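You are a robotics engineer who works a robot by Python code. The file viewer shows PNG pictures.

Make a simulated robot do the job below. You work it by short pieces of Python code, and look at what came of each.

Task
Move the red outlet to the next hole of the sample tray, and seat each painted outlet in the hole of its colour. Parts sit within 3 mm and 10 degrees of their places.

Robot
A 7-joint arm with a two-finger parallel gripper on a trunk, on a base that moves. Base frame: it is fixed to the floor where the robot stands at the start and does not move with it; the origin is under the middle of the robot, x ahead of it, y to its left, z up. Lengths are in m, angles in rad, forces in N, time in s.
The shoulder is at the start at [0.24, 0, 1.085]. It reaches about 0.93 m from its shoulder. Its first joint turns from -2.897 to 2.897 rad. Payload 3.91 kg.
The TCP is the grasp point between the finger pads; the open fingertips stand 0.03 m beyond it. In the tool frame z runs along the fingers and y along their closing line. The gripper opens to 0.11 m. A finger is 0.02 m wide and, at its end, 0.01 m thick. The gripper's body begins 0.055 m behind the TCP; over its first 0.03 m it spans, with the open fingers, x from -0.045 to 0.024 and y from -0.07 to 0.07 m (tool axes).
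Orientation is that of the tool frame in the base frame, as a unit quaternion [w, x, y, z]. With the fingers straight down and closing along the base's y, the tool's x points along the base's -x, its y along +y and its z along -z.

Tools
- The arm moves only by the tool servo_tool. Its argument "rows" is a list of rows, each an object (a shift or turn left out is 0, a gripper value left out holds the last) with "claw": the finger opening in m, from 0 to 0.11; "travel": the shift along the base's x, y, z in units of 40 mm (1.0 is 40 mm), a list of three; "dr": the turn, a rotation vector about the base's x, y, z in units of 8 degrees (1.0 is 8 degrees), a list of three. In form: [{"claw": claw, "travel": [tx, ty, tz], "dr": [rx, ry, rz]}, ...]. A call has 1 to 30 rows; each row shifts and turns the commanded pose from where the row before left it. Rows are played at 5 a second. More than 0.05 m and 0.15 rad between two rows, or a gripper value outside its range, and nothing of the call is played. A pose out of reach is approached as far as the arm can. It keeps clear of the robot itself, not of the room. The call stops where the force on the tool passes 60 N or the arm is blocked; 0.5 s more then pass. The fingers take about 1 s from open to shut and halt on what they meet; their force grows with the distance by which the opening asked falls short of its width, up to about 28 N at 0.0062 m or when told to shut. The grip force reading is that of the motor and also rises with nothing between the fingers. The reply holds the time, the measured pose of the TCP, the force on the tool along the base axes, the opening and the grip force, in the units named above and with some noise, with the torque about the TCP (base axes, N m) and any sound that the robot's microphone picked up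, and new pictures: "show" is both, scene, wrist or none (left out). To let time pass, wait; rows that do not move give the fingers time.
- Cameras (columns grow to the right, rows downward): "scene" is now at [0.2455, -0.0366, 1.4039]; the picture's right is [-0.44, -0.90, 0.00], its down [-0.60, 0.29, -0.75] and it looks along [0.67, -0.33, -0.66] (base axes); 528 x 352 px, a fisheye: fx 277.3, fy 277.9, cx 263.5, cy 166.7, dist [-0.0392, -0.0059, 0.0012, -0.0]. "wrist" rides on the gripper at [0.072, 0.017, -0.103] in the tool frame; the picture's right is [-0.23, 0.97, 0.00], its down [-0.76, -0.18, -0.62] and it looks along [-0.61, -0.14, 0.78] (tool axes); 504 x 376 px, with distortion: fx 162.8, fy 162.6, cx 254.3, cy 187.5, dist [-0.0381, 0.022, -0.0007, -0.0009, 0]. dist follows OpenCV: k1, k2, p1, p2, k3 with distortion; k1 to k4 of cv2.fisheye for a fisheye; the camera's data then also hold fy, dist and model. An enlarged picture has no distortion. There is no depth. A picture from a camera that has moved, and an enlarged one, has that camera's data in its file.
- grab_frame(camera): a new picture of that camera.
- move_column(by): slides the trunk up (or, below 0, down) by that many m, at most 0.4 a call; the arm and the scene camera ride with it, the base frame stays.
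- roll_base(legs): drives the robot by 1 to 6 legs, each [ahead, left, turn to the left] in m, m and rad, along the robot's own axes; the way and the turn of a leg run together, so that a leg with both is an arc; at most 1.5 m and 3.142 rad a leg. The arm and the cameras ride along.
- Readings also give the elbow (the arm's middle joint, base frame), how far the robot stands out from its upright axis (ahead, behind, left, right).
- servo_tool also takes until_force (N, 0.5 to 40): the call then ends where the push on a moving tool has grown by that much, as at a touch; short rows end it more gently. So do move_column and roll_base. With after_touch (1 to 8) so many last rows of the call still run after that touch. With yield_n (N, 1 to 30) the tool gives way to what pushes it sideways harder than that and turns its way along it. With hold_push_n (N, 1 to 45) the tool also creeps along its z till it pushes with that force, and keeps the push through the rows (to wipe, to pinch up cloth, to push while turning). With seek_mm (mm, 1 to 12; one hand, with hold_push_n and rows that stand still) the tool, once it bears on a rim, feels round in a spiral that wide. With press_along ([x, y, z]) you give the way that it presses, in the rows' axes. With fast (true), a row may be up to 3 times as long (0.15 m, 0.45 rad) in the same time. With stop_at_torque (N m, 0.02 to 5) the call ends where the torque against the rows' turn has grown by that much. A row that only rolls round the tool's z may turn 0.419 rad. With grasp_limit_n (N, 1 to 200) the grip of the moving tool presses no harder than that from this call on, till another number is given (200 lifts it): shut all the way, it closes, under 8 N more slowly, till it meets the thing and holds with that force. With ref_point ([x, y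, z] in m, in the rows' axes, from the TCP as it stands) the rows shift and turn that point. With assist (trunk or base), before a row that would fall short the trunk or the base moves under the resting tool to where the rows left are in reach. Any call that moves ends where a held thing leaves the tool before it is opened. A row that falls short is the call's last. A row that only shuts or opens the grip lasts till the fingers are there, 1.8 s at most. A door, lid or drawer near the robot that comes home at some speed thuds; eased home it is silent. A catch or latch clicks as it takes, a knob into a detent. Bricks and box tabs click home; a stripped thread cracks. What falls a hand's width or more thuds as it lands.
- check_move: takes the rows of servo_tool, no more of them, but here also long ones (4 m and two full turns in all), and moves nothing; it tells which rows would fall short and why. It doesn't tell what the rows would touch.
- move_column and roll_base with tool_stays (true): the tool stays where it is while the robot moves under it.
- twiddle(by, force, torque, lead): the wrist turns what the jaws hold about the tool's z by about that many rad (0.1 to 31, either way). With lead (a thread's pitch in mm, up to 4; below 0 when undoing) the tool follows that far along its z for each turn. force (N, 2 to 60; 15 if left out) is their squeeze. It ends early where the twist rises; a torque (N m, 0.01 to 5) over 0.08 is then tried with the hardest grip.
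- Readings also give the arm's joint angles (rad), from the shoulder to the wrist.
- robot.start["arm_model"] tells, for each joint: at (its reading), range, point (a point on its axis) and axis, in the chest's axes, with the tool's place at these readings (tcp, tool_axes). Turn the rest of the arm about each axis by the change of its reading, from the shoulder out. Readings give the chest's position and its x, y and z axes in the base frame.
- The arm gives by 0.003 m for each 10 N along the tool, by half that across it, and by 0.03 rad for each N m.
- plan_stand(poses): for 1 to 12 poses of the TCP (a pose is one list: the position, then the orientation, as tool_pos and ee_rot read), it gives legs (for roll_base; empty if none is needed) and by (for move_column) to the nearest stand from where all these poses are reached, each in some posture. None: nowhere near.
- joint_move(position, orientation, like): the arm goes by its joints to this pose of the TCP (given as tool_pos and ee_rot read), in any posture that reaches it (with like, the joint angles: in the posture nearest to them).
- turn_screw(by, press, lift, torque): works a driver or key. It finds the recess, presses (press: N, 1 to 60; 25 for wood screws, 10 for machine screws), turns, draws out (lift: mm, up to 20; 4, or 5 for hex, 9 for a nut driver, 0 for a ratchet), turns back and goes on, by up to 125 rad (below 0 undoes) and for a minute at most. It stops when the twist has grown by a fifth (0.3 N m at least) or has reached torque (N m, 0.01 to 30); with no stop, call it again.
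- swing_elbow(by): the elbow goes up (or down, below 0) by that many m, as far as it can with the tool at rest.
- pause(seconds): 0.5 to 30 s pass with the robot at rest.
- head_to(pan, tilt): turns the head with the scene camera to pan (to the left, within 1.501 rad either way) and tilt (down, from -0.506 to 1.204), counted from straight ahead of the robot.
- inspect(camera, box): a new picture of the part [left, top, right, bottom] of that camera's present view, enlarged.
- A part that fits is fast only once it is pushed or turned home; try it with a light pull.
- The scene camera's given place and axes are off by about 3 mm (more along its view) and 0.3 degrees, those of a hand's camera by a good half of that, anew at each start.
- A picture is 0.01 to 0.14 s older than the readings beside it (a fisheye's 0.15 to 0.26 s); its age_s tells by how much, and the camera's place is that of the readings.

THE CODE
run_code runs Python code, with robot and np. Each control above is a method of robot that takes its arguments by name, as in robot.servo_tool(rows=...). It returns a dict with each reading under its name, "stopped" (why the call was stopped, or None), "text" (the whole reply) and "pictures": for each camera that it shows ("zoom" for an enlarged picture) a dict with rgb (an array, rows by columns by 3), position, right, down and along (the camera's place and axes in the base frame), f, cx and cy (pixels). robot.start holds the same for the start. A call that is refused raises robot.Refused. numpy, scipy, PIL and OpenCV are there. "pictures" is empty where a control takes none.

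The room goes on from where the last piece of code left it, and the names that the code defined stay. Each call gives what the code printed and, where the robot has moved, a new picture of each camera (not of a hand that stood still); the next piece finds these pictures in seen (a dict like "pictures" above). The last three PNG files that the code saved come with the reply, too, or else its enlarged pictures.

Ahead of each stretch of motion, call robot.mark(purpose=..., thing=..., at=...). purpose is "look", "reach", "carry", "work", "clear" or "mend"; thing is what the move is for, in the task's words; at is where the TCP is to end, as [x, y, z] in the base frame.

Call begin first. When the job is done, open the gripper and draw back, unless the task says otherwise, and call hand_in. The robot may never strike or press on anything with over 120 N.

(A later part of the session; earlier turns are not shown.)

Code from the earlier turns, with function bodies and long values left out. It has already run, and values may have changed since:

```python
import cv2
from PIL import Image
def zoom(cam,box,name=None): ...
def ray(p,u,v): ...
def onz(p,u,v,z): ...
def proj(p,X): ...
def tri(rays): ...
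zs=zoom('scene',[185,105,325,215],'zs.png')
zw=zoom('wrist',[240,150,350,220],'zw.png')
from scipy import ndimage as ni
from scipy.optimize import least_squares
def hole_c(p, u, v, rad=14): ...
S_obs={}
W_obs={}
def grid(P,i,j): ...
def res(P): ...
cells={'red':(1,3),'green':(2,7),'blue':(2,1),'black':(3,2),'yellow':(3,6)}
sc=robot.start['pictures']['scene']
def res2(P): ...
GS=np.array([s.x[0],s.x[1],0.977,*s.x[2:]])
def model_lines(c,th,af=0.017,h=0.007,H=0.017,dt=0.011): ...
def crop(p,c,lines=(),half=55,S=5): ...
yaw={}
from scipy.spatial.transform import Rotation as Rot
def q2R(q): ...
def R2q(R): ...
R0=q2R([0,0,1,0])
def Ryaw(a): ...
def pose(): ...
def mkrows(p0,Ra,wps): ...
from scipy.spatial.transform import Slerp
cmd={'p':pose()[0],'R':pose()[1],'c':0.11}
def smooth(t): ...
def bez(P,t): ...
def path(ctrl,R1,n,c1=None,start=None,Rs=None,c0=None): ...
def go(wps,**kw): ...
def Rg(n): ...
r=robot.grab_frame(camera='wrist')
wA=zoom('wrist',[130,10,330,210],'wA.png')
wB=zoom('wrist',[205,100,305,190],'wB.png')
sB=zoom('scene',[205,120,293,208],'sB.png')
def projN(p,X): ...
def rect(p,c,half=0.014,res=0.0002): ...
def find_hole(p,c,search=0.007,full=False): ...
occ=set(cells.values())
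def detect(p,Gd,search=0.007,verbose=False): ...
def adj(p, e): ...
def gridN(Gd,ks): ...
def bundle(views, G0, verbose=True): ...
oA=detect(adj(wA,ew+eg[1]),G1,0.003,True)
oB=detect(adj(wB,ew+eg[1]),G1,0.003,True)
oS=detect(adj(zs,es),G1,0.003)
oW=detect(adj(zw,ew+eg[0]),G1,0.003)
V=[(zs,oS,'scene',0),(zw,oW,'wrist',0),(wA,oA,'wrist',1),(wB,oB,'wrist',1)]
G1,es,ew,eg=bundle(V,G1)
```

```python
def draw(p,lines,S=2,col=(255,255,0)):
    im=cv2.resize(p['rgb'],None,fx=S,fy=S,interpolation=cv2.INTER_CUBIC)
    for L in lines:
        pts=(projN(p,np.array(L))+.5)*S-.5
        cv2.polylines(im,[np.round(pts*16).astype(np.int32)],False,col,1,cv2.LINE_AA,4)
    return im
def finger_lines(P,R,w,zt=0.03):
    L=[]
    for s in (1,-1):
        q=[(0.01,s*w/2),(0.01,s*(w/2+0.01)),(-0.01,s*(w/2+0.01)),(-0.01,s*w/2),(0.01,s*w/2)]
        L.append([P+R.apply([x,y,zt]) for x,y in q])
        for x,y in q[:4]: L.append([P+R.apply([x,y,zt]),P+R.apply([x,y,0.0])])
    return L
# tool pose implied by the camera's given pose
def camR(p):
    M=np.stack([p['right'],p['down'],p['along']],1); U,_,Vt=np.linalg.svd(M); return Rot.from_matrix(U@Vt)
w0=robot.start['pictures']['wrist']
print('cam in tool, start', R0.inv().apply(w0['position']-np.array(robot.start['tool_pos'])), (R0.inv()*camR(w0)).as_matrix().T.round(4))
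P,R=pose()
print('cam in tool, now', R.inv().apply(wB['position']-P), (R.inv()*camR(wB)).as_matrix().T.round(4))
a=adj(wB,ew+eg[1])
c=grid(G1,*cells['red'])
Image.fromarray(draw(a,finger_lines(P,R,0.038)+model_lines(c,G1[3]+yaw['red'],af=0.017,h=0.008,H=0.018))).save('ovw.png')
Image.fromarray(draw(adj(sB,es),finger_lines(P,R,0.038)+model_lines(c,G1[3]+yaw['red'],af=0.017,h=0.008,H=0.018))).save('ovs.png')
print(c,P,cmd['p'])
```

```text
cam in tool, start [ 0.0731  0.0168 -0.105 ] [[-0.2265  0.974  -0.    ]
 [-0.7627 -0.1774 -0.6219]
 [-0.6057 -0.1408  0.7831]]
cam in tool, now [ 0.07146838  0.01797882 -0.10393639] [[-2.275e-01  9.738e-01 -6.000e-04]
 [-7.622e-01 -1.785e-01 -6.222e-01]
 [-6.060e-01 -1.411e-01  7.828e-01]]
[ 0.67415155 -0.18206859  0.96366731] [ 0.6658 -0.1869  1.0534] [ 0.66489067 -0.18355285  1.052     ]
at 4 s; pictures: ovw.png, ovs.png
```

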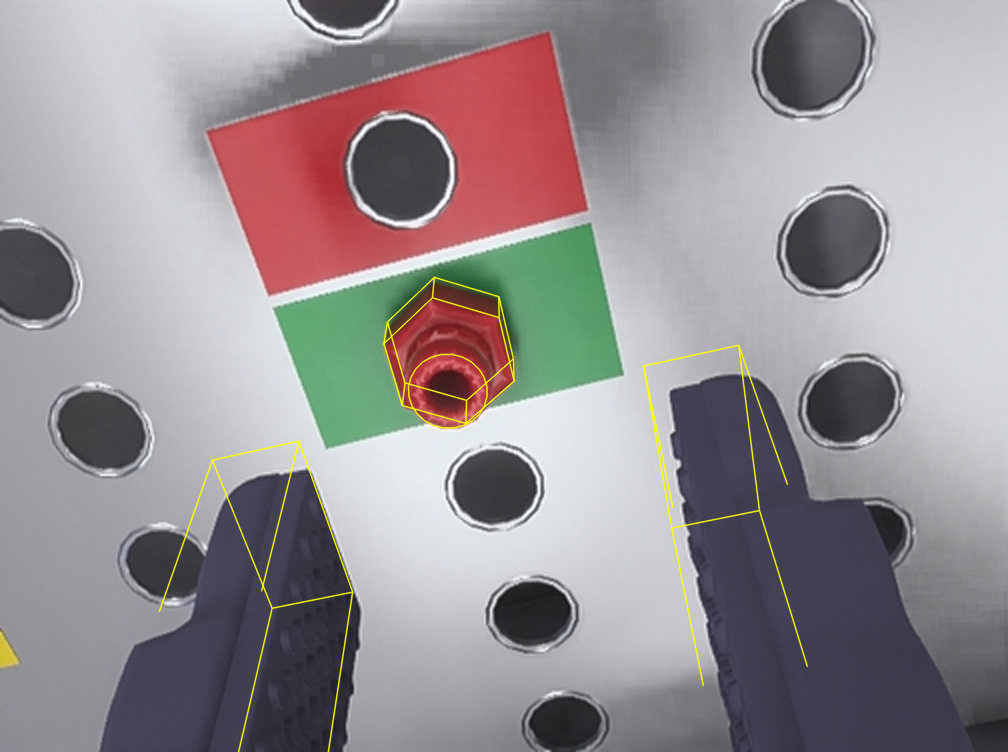

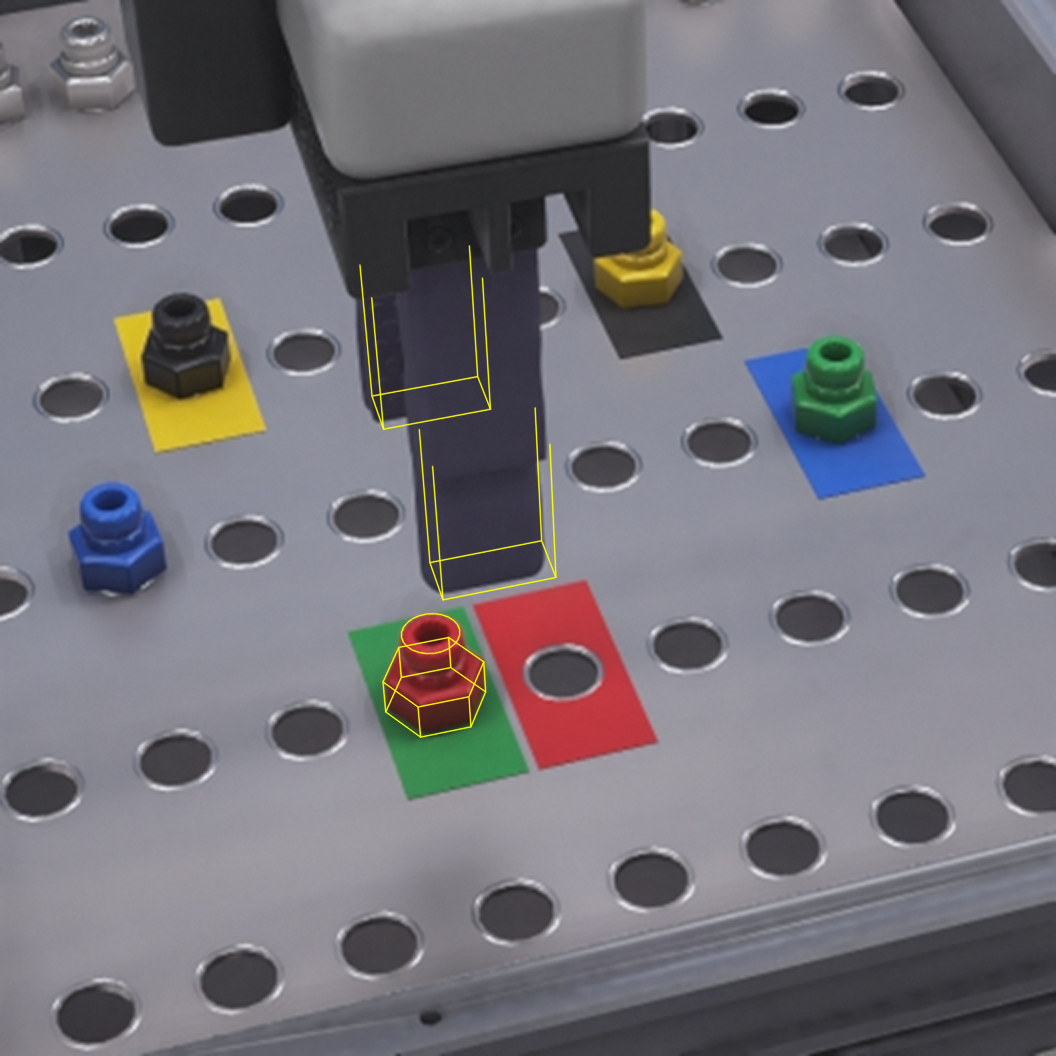

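```python
def pnp(pics,Gd,verbose=True):
    # one camera pose for several enlargements; returns 6-vector correction
    e=ew.copy() 
    for search in (0.006,0.002):
        obs=[(p,detect(adj(p,e),Gd,search)) for p in pics]
        def f(e):
            return np.concatenate([(projN(adj(p,e),gridN(Gd,o.keys()))-np.array(list(o.values()))).ravel() for p,o in obs if o])
        s=least_squares(f,e,x_scale=0.001,loss='soft_l1',f_scale=0.3); e=s.x
    if verbose: print('pnp n',[len(o) for p,o in obs],'rms',np.sqrt(np.mean(s.fun**2)).round(2),'e',(e*1000).round(1))
    return e,obs
e1,_=pnp([wA,wB],G1)
a=adj(wA,e1)
Ptrue=P+np.array([-0.001,0.0021,0])
TC={'t':camR(a).inv().apply(Ptrue-a['position']),'R':camR(a).inv()*R}
def tool_from(a): return a['position']+camR(a).apply(TC['t']), camR(a)*TC['R']
off=Ptrue-cmd['p']; print(off)
tgt=grid(G1,*cells['red'])+[0,0,0.03+0.011]-off
robot.mark(purpose='reach',thing='red outlet',at=tgt.tolist())
r=go(path([tgt+[0,0,0.04],tgt],Rg('red'),7))
def look(tag=''):
    A=zoom('wrist',[120,10,400,220]); B=zoom('wrist',[205,115,305,190]); 
    e,obs=pnp([A,B],G1); a=adj(B,e); Pt,Rt=tool_from(a)
    print('tool by camera',Pt.round(4),'minus cmd mm',((Pt-cmd['p'])*1000).round(1),'rot vs cmd deg',np.degrees((Rt*cmd['R'].inv()).as_rotvec()).round(2))
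    return dict(A=A,B=B,e=e,obs=obs,a=a,P=Pt,R=Rt)
L=look()
u,v=proj(sc,L['P']-[0,0,0.02]); sC=zoom('scene',[int(u-44),int(v-44),int(u+44),int(v+44)])
ml=model_lines(c,G1[3]+yaw['red'],af=0.017,h=0.008,H=0.018)
Image.fromarray(draw(L['a'],finger_lines(L['P'],L['R'],0.039)+ml)).save('ovw.png')
Image.fromarray(draw(adj(sC,es),finger_lines(L['P'],L['R'],0.039)+ml)).save('ovs.png')
```

```text
pnp n [24, 6] rms 0.16 e [-0.6  0.9  0.4 -6.5  1.6 -0.3]
[-9.06678984e-05 -1.24715288e-03  1.40000000e-03]
t 5.5 stopped None pos [ 0.6751 -0.1828  1.0036] err mm [ 0.9 -2.   0.3] rot err deg [-0.07  0.09  0.17] F [0.1, 0.2, 0.7] w 0.0382 0.0
pnp n [17, 2] rms 0.27 e [-0.8  1.1 -0.1 -3.6  2.9 -0.1]
tool by camera [ 0.6744 -0.1819  1.0042] minus cmd mm [ 0.2 -1.1  1. ] rot vs cmd deg [-0.08  0.23  0.16]
at 6 s; pictures: scene, wrist, ovw.png, ovs.png
```

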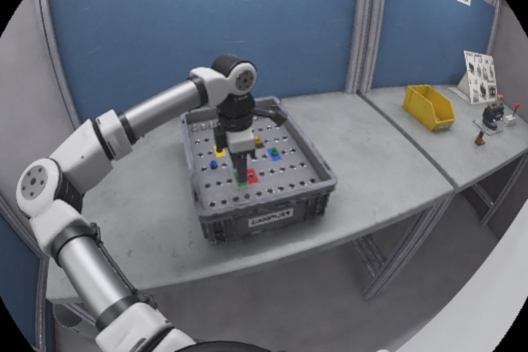

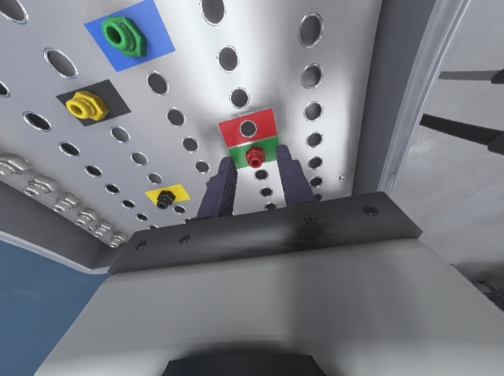

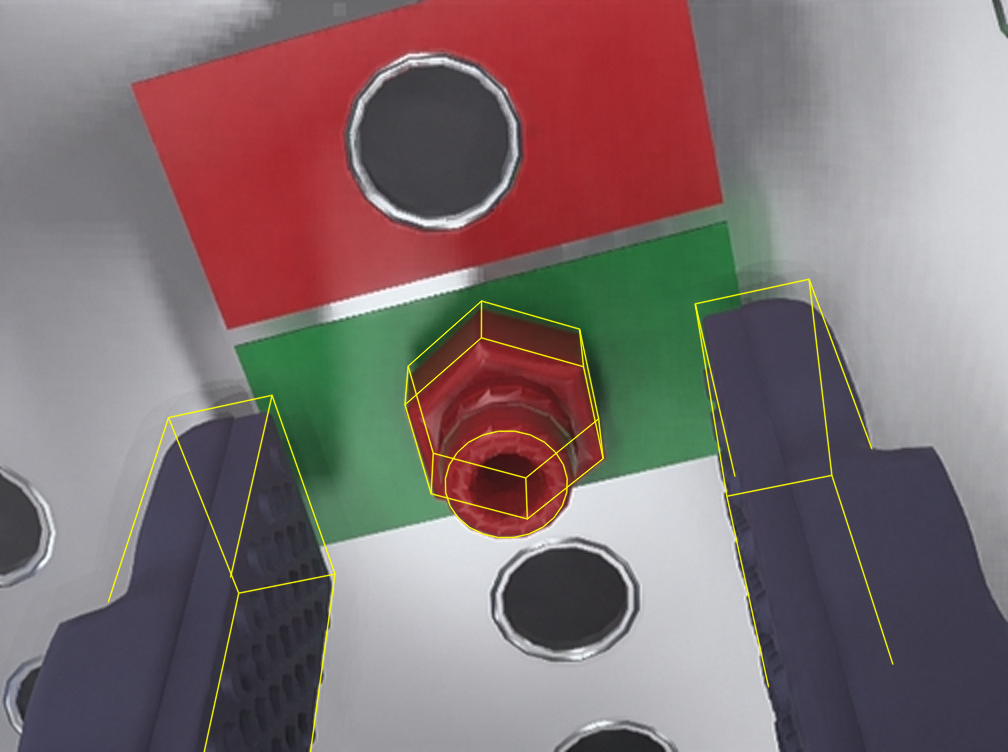

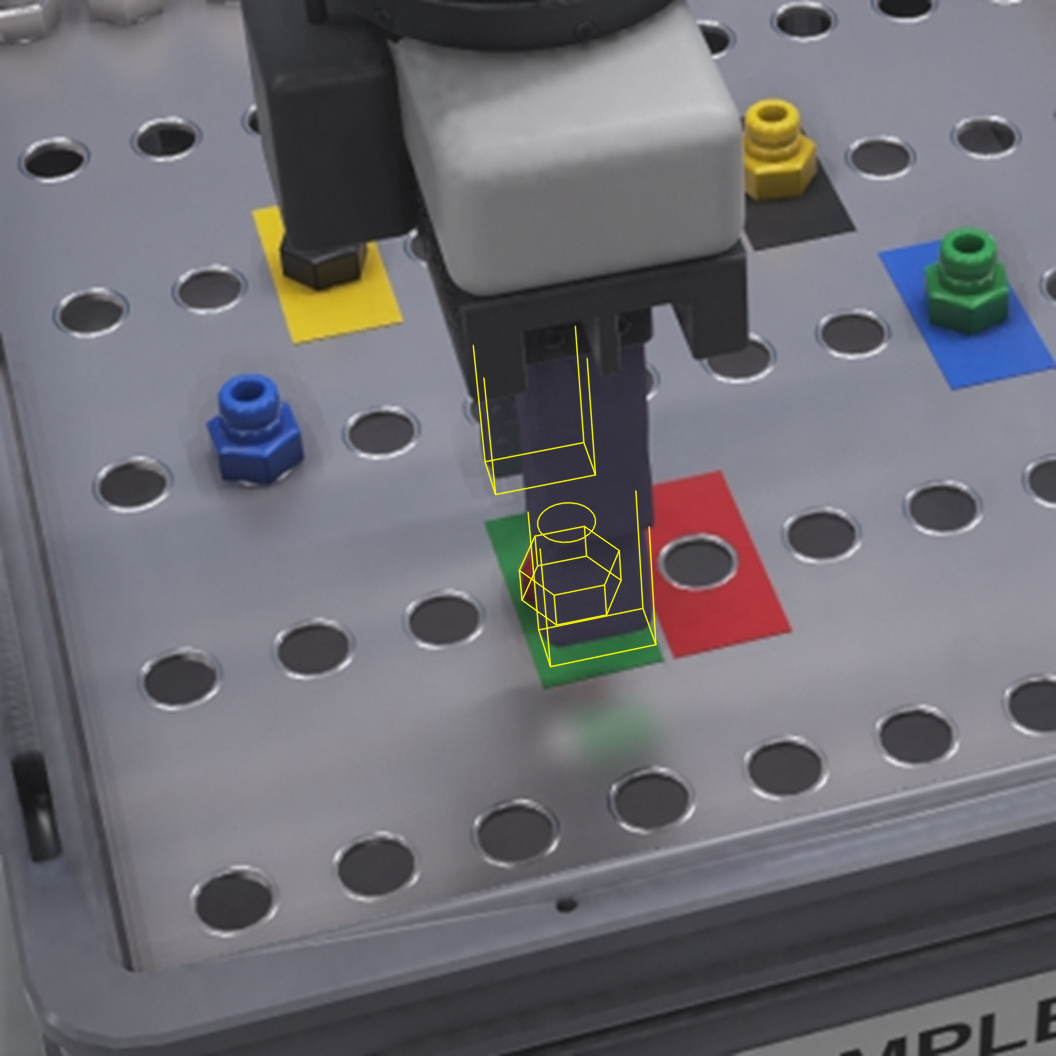

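```python
V+= [(p,o,'wrist',2) for p,o in L['obs']]
G2,es2,ew2,eg2=bundle(V,G1)
off=L['P']-cmd['p']
tgt=c+[0,0,0.03+0.0015]-off
robot.mark(purpose='reach',thing='red outlet',at=tgt.tolist())
r=go(path([tgt],cmd['R'],3,0.028),until_force=4)
if not r['stopped']:
    r=go([(cmd['p'],cmd['R'],0.012)]*2)
L=look()
Image.fromarray(draw(L['a'],finger_lines(L['P'],L['R'],r['gripper_width'])+ml)).save('ovw.png')
print(r['text'])
```

```text
G [ 0.62812 -0.09876  0.96343 -0.13565  0.057    0.02538] sd [0.0009 0.0008 0.002  0.0025 0.0002 0.0001]
es [-5.   0.8  4.5 -5.8  0.4 -0.4] ew [-0.8  1.1  0.3 -4.9  1.4  0.9]
0 [-0.2  0.1 -0.1 -0.8 -0.7  1.3]
1 [ 0.1  0.1  0.3 -0.9  0.1 -0.6]
2 [-0.  -0.1 -0.2  0.5  1.  -0.5]
scene 0 44 rms px 0.05
wrist 0 15 rms px 0.07
wrist 1 24 rms px 0.15
wrist 1 6 rms px 0.23
wrist 2 17 rms px 0.2
wrist 2 2 rms px 0.54
t 7.0 stopped None pos [ 0.6748 -0.1831  0.9944] err mm [ 0.8 -2.1  0.2] rot err deg [-0.07  0.09  0.17] F [0.0, 1.0, 0.6] w 0.0321 0.0
t 7.8 stopped None pos [ 0.6748 -0.1831  0.9943] err mm [ 0.8 -2.1  0.1] rot err deg [-0.07  0.09  0.17] F [0.9, -0.9, -0.3] w 0.0163 15.6
pnp n [15, 1] rms 0.24 e [-1.2  1.6  1.  -5.7  3.3  0.5]
tool by camera [ 0.6743 -0.1821  0.9956] minus cmd mm [ 0.3 -1.2  1.4] rot vs cmd deg [-0.02  0.22  0.14]
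t: 7.8
tool_pos: [0.6748, -0.1831, 0.9943]
ee_rot: [-0.001, -0.647, 0.763, 0.0]
contact_force: [0.9, -0.9, -0.3]
mean force: [0.41, 0.36, 0.2]
torque: [0.0, 0.0, -0.03]
gripper_width: 0.0163
gripper_force: 15.6
joint angles: [-0.56, 1.775, 1.424, 1.866, 1.328, 1.649, 0.405]
elbow: [0.5565, 0.1572, 1.1629]
joints allow a turn about the tool's z of: [2.618, -3.491]
trunk travel left (down, up): [-0.6, 0.082]
robot x, y, heading: [0.0004, 0.0008, 0.001]
stands out: [0.734, 0.34, 0.34, 0.34]
chest position: [0.1406, 0.0008, 1.0856]
chest axes: [[1.0, 0.0, 0.0], [0.0, 1.0, 0.0], [0.0, 0.0, 1.0]]
head pan, tilt: [-0.452, 0.726]
at 8 s; pictures: scene, wrist, ovw.png
```

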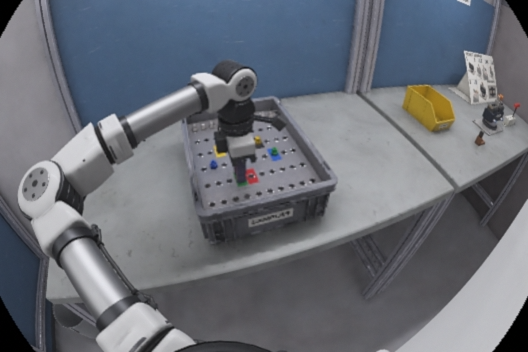

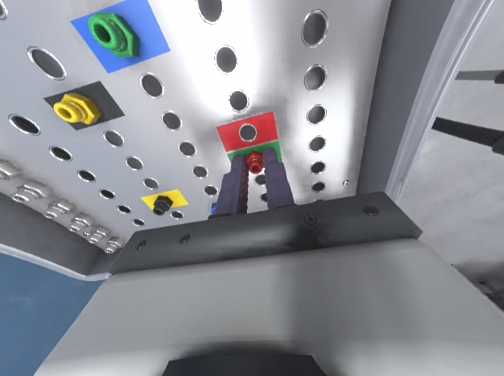

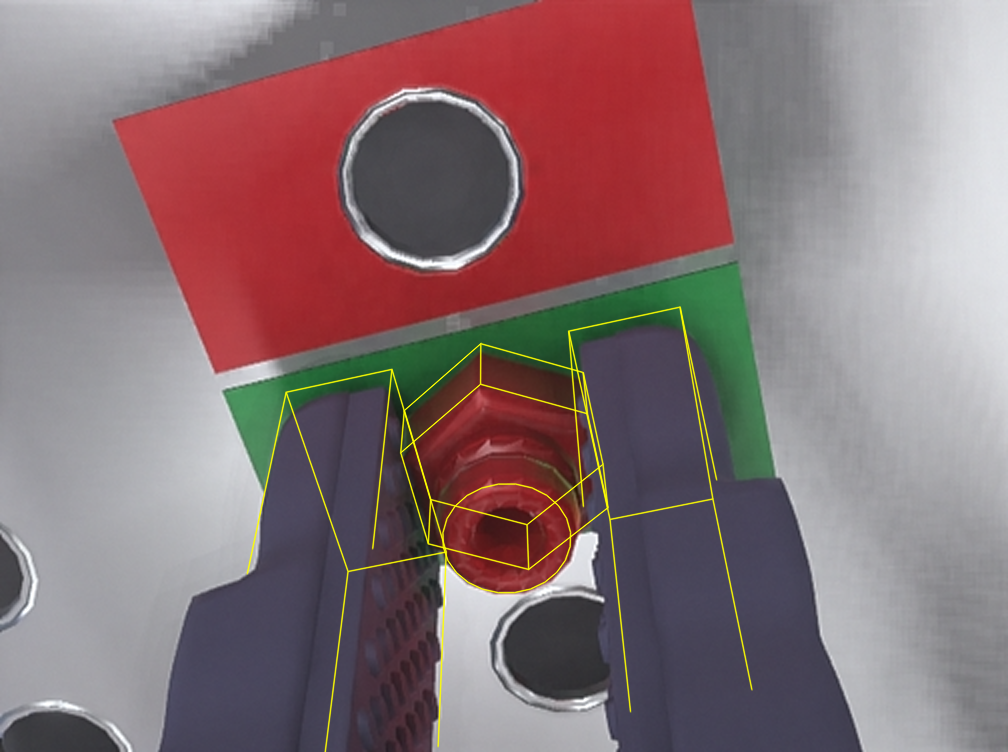

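```python
Lgrip=L; Pgrip=cmd['p'].copy()
def hexmask(p):
    return p['rgb']
tgt=cmd['p']+[0,0,0.028]
robot.mark(purpose='carry',thing='red outlet',at=(Pgrip+grid(G1,1,4)-grid(G1,1,3)).tolist())
r=go(path([tgt],cmd['R'],6),until_force=8)
L=look()
u,v=proj(sc,L['P']-[0,0,0.03]); sC=zoom('scene',[int(u-30),int(v-30),int(u+30),int(v+30)])
c2=c+L['P']-Lgrip['P']
ml2=model_lines(c2,G1[3]+yaw['red'],af=0.017,h=0.008,H=0.018)
Image.fromarray(draw(L['a'],ml2)).save('ovw.png')
Image.fromarray(draw(adj(sC,es),[])).save('ovs.png')
```

```text
t 9.5 stopped None pos [ 0.6735 -0.1825  1.0229] err mm [-0.5 -1.5  0.7] rot err deg [-0.07  0.09  0.08] F [0.7, 0.2, -0.6] w 0.0163 16.4
pnp n [17, 2] rms 0.27 e [-0.3 -0.2 -0.1 -6.5  4.7  1. ]
tool by camera [ 0.6741 -0.1821  1.0232] minus cmd mm [ 0.1 -1.2  1. ] rot vs cmd deg [-0.01  0.25  0.14]
at 10 s; pictures: scene, wrist, ovw.png, ovs.png
```

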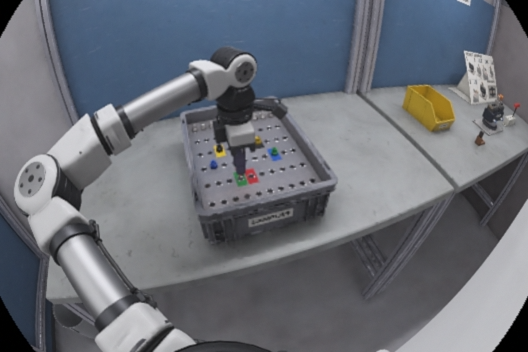

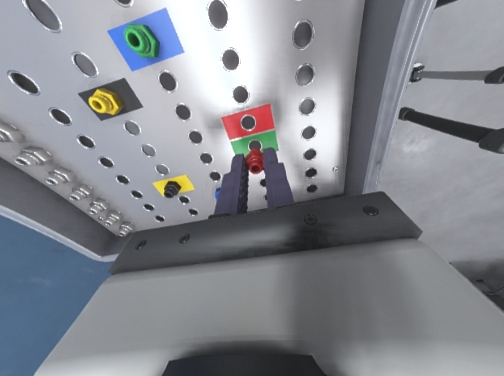

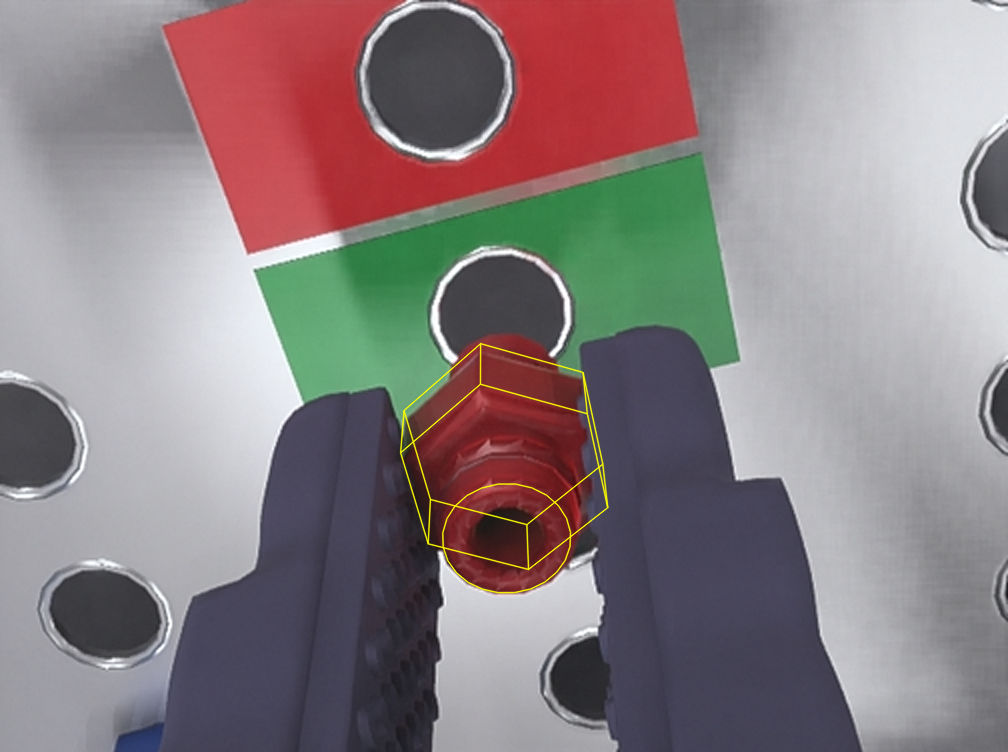

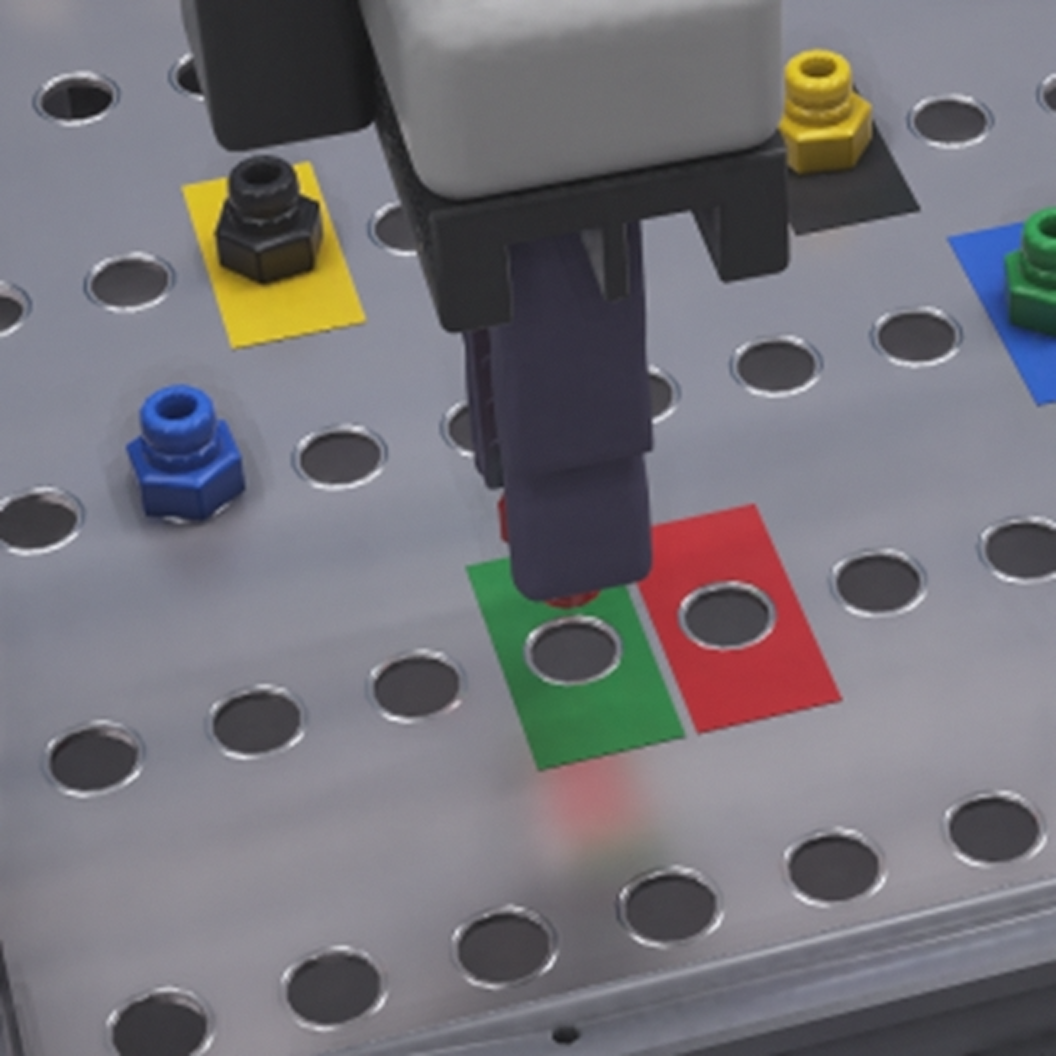

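```python
def circ(c,d): return [np.array(c)+[d/2*np.cos(t),d/2*np.sin(t),0] for t in np.linspace(0,2*np.pi,33)]
for l in (0.010,0.012,0.014,0.016,0.018):
    q=projN(L['a'],circ(c2-[0,0,l],0.011))*2+.5; s_=projN(adj(sC,es),circ(c2-[0,0,l],0.011))*2+.5
    print(l,'wrist top',q[:,1].min().round(),q[:,0].min().round(),q[:,0].max().round(),'scene bottom',s_[:,1].max().round(),s_[:,0].mean().round())
Image.fromarray(draw(L['a'],[circ(c2-[0,0,0.012],0.011)],S=4)[500:1000,700:1300]).save('ovw.png')
```

```text
0.01 wrist top 337.0 448.0 559.0 scene bottom 594.0 566.0
0.012 wrist top 328.0 448.0 558.0 scene bottom 603.0 567.0
0.014 wrist top 319.0 448.0 557.0 scene bottom 613.0 567.0
0.016 wrist top 310.0 449.0 556.0 scene bottom 622.0 568.0
0.018 wrist top 302.0 449.0 556.0 scene bottom 631.0 569.0
at 10 s; pictures: ovw.png
```

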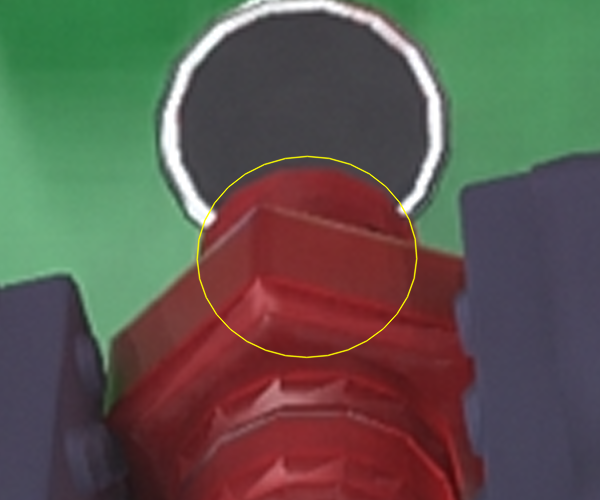

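```python
held=Lgrip['R'].inv().apply(c-Lgrip['P'])   # hexagon's underside in the tool frame
def held_pos(L): return L['P']+L['R'].apply(held)
dst=grid(G1,1,4)
tgt=cmd['p']+(dst+[0,0,0.017]-held_pos(L))
robot.mark(purpose='carry',thing='red outlet',at=(tgt-[0,0,0.017]).tolist())
r=go(path([np.r_[tgt[:2],cmd['p'][2]],tgt],cmd['R'],5))
L=look()
print('outlet - hole mm',((held_pos(L)-dst)*1000).round(2))
Image.fromarray(draw(L['a'],model_lines(held_pos(L),G1[3]+yaw['red'],af=0.017,h=0.008,H=0.018)+[circ(dst,0.0134)])).save('ovw.png')
```

```text
t 10.9 stopped None pos [ 0.6713 -0.2078  1.0124] err mm [ 0.5 -1.7  0.8] rot err deg [-0.07  0.09  0.17] F [0.1, -0.4, -0.5] w 0.0163 16.3
pnp n [19, 2] rms 0.27 e [-0.8  2.1 -0.3 -5.3  2.9  1.9]
tool by camera [ 0.6709 -0.2067  1.0127] minus cmd mm [ 0.2 -0.6  1.2] rot vs cmd deg [-0.04  0.24  0.15]
outlet - hole mm [ 0.05  0.56 17.15]
at 11 s; pictures: scene, wrist, ovw.png
```

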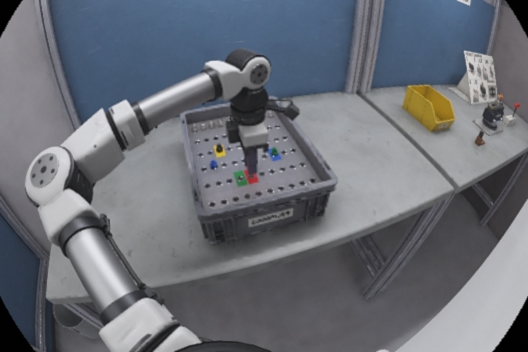

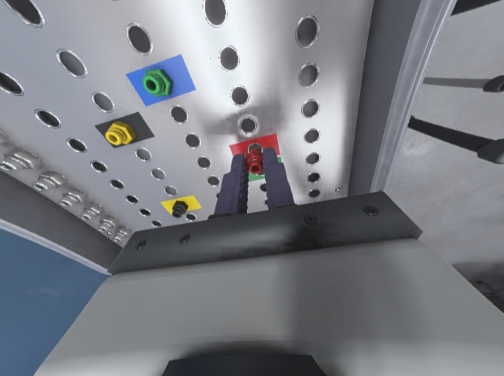

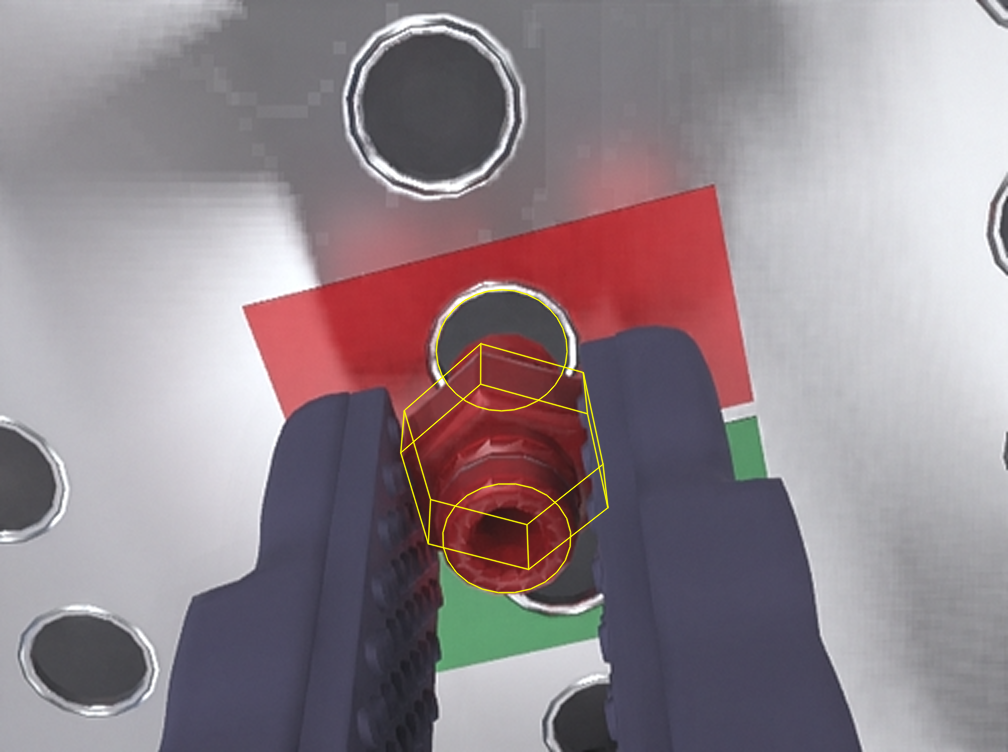

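```python
tgt=cmd['p']+(dst-held_pos(L))+[0,0,-0.0004]
r=go(path([np.r_[tgt[:2],cmd['p'][2]-0.002],tgt],cmd['R'],5),until_force=4)
L=look()
print('outlet - hole mm',((held_pos(L)-dst)*1000).round(2))
Image.fromarray(draw(L['a'],model_lines(held_pos(L),G1[3]+yaw['red'],af=0.017,h=0.008,H=0.018))).save('ovw.png')
```

```text
t 12.1 stopped None pos [ 0.6711 -0.2082  0.9942] err mm [ 0.4 -1.5  0.2] rot err deg [-0.07  0.09  0.08] F [0.7, -0.5, 2.4] w 0.0163 16.4
pnp n [15, 1] rms 0.22 e [-0.9  0.4  0.2 -7.8  2.7  1.9]
tool by camera [ 0.6705 -0.2071  0.9957] minus cmd mm [-0.2 -0.4  1.7] rot vs cmd deg [0.04 0.23 0.13]
outlet - hole mm [-0.39  0.19  0.13]
at 12 s; pictures: scene, wrist, ovw.png
```

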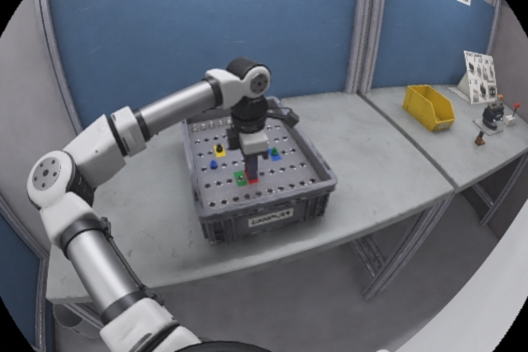

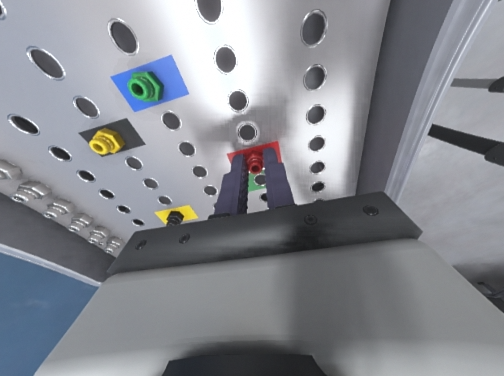

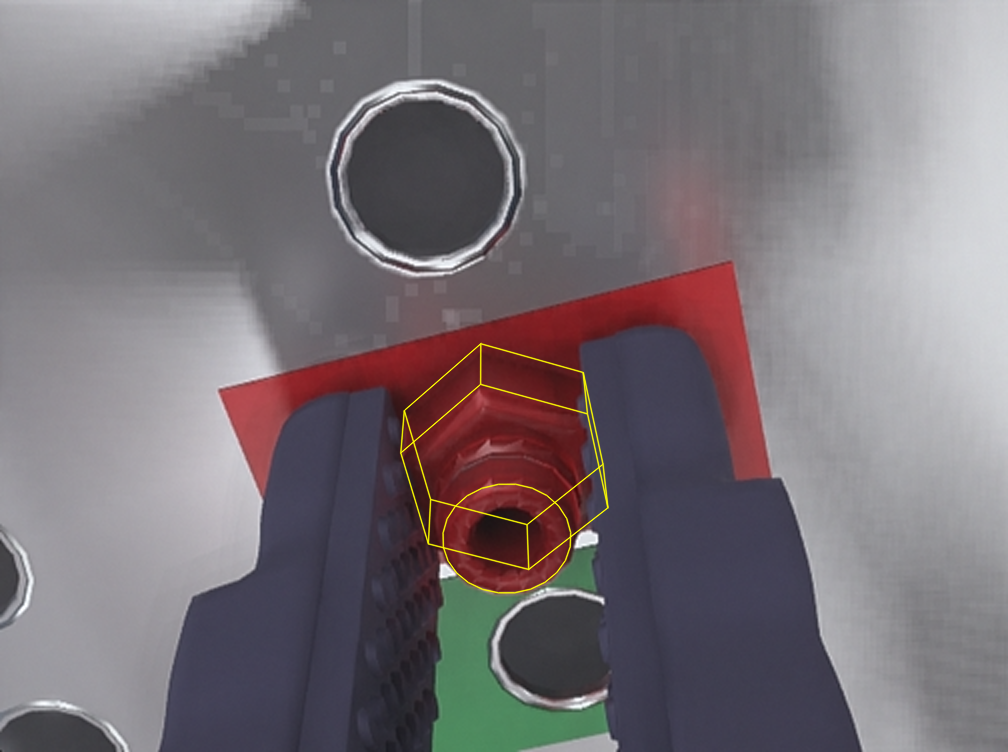

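```python
occ={(1,4),(2,7),(2,1),(3,2),(3,6)}
def show_outlet(n,k,e,yw,half=18):
    w=seen['wrist'] if False else robot.grab_frame(camera='wrist')['pictures']['wrist']
    c=grid(G1,*k); u,v=projN(adj(w,e),c+[0,0,0.008])[0]
    p=adj(zoom('wrist',[int(max(0,u-42)),int(max(0,v-31)),int(max(0,u-42))+84,int(max(0,v-31))+62]),e)
    return np.hstack([crop(p,c+[0,0,.008],[],half=130,S=2),crop(p,c+[0,0,.008],model_lines(c,G1[3]+yw,af=0.017,h=0.008,H=0.018),half=130,S=2)])
Image.fromarray(np.vstack([show_outlet(n,cells[n],L['e'],yaw[n]) for n in ('green','yellow')])).save('ov.png')
```

```text
at 12 s; pictures: ov.png
```

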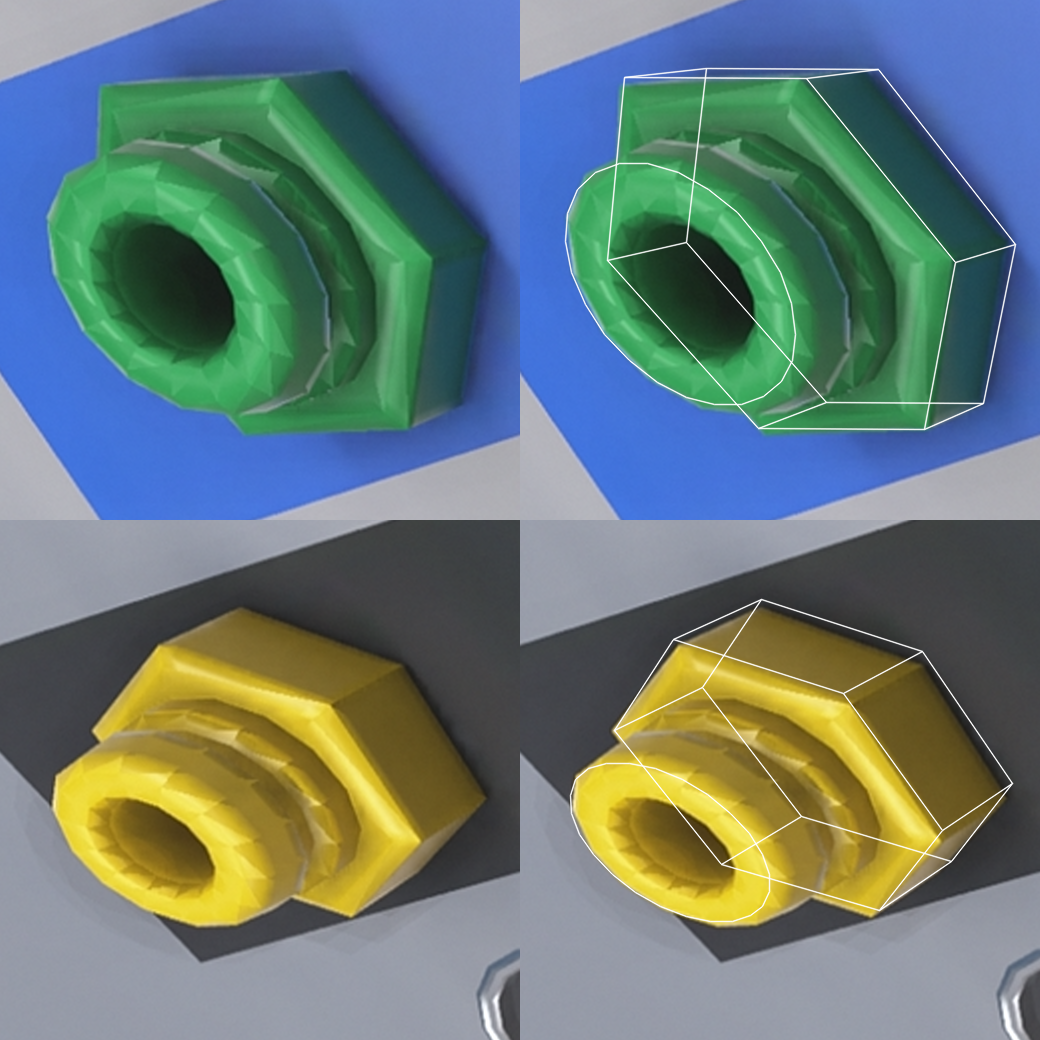

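```python
yaw['green']=np.radians(17.3); yaw['yellow']=np.radians(-9)
def hop(p1,R1,z_a,z_b,ztop,n=None,c1=None,v=0.016):
    # straight up to z_a, arc (peak about ztop), straight down from z_b to p1
    p0=cmd['p']; A=np.r_[p0[:2],max(z_a,p0[2])]; B=np.r_[p1[:2],max(z_b,p1[2])]
    zc=(ztop-(A[2]+B[2])/8)/0.75
    arc=np.array([bez([A,np.r_[A[:2],zc],np.r_[B[:2],zc],B],t) for t in np.linspace(0,1,150)])
    pts=np.vstack([p0,arc,p1]); Ls=np.r_[0,np.cumsum(np.linalg.norm(np.diff(pts,axis=0),axis=1)+1e-9)]
    if n is None: n=int(np.ceil(Ls[-1]/v))+2
    sl=Slerp([0,1],Rot.concatenate([cmd['R'],R1])); w=[]
    for i in range(1,n+1):
        s=smooth(i/n)*Ls[-1]; q=np.array([np.interp(s,Ls,pts[:,k]) for k in range(3)])
        f=np.clip((s-Ls[1])/(Ls[-2]-Ls[1]),0,1)
        w.append((q,sl(f),c1))
    return w
ZT=G1[2]+0.03     # TCP height with the fingertips on the tray
off=np.array([0.0001,-0.0008,0.0011])
def release():
    return go([(cmd['p'],cmd['R'],0.034)]*2)
def reach(n,k,yw):
    c=grid(G1,*k); tgt=c+[0,0,0.03+0.012]-off
    robot.mark(purpose='reach',thing=n+' outlet',at=(tgt-[0,0,0.0105]).tolist())
    r=go(hop(tgt,Rg(yw),ZT+0.022,ZT+0.025,ZT+0.042))
    L=look(); print('tcp - outlet mm',((L['P']-c)*1000).round(2))
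    Image.fromarray(draw(L['a'],finger_lines(L['P'],L['R'],0.035)+model_lines(c,G1[3]+yw,af=0.017,h=0.008,H=0.018))).save('ovw.png')
    return L
robot.mark(purpose='clear',thing='red outlet',at=(cmd['p']+[0,0,0.022]).tolist())
r=release()
L=reach('green',(2,7),yaw['green'])
```

```text
t 13.1 stopped None pos [ 0.6718 -0.2084  0.9944] err mm [ 1.1 -1.7  0.4] rot err deg [-0.07  0.09  0.08] F [1.2, 0.7, 1.0] w 0.0341 0.1
t 15.8 stopped None pos [ 0.7172 -0.2902  1.0051] err mm [ 0.4 -0.8  0.5] rot err deg [-0.4  -0.11 -0.08] F [0.0, -0.4, 0.0] w 0.0341 0.1
pnp n [18, 2] rms 0.27 e [-1.6  1.8 -0.5 -7.6  4.4  2.5]
tool by camera [ 0.7175 -0.2901  1.0059] minus cmd mm [ 0.7 -0.6  1.3] rot vs cmd deg [-0.19  0.09 -0.07]
tcp - outlet mm [ 0.58  0.15 42.21]
at 16 s; pictures: scene, wrist, ovw.png
```

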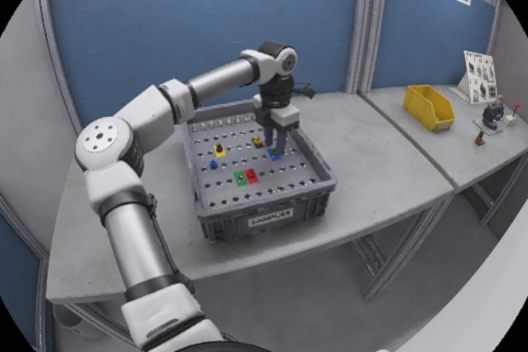

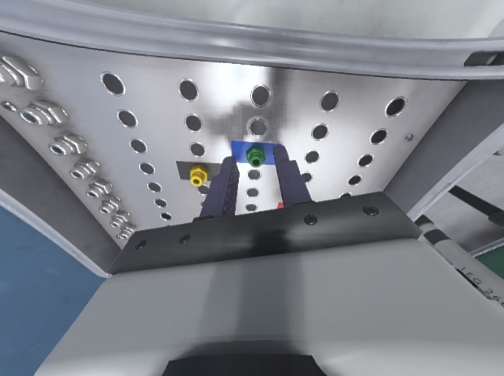

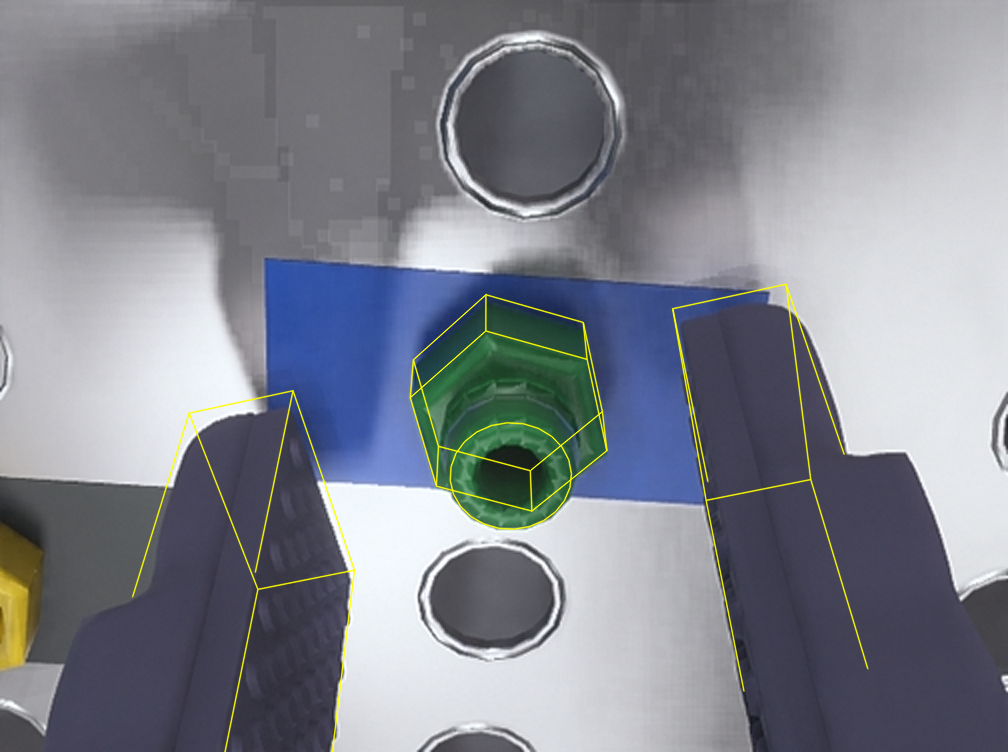

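```python
def grip(n,k,yw,L):
    global held,Lgrip
    c=grid(G1,*k); tgt=cmd['p']+(c+[0,0,0.03+0.0018]-L['P'])
    r=go(path([tgt],Rg(yw),3,0.026),until_force=4)
    if r['stopped']: print(r['text']); return None
    r=go([(cmd['p'],cmd['R'],0.012)]*2)
    occ.discard(k); occ.add(k)
    Lgrip=look(); held=Lgrip['R'].inv().apply(c-Lgrip['P']); print('held mm',(held*1000).round(2))
    Image.fromarray(draw(Lgrip['a'],model_lines(c,G1[3]+yw,af=0.017,h=0.008,H=0.018))).save('ovg.png')
    return Lgrip
print('held red',held*1000)
L=grip('green',(2,7),yaw['green'],L)
```

```text
held red [-9.24712527e-02  1.72908582e-02  3.19122044e+01]
t 17.2 stopped None pos [ 0.7163 -0.2902  0.9948] err mm [ 0.1 -0.6  0.6] rot err deg [-0.4  -0.11 -0.16] F [0.2, 0.3, -0.5] w 0.0301 0.1
t 18.0 stopped None pos [ 0.7163 -0.29    0.9946] err mm [ 0.1 -0.4  0.4] rot err deg [-0.31 -0.19 -0.16] F [-0.5, 0.6, 0.2] w 0.016 16.5
pnp n [15, 1] rms 0.19 e [ -1.7   1.    0.  -10.1   5.1   1.3]
tool by camera [ 0.7168 -0.2897  0.9951] minus cmd mm [ 0.6 -0.1  1. ] rot vs cmd deg [-0.    0.09 -0.1 ]
held mm [ 0.58 -0.07 31.47]
at 18 s; pictures: scene, wrist, ovg.png
```

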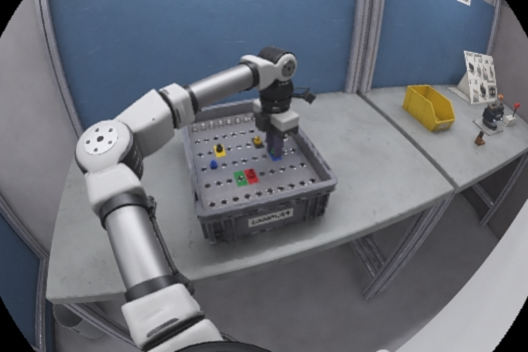

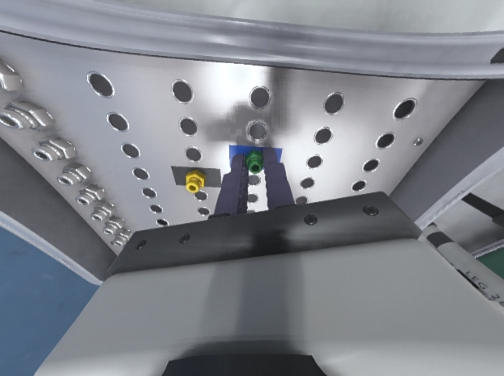

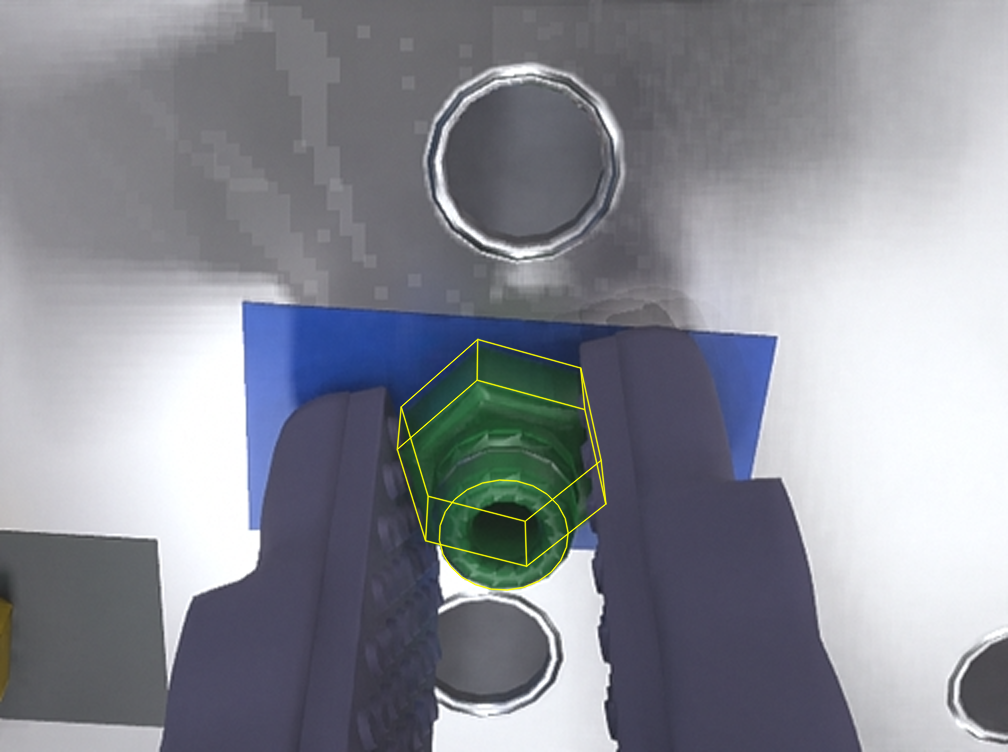

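```python
def carry(n,k0,k1,yw=0.0,top=0.05):
    dst=grid(G1,*k1); R1=Rg(yw)
    seat=dst-R1.apply(held)-off
    robot.mark(purpose='carry',thing=n+' outlet',at=seat.tolist())
    r=go(hop(seat+[0,0,0.018],R1,cmd['p'][2]+0.022,seat[2]+0.034,seat[2]+top))
    occ.discard(k0); occ.add(k1)
    L=look(); print('outlet - hole mm',((held_pos(L)-dst)*1000).round(2))
    Image.fromarray(draw(L['a'],model_lines(held_pos(L),G1[3]+yw,af=0.017,h=0.008,H=0.018)+[circ(dst,0.0134)])).save('ovw.png')
    return L
off=np.array([0.0002,-0.0009,0.0011])
L=carry('green',(2,7),(1,3))
```

```text
t 20.9 stopped None pos [ 0.6736 -0.1824  1.0124] err mm [-0.4 -1.8  0.4] rot err deg [-0.32  0.02 -0.05] F [-0.7, 0.2, 0.2] w 0.016 17.4
pnp n [17, 1] rms 0.23 e [-1.3 -0.3 -0.  -5.1  1.6  1.2]
tool by camera [ 0.6738 -0.1814  1.0132] minus cmd mm [-0.1 -0.8  1.2] rot vs cmd deg [-0.17  0.06 -0.09]
outlet - hole mm [-0.35 -0.02 18.07]
at 21 s; pictures: scene, wrist, ovw.png
```

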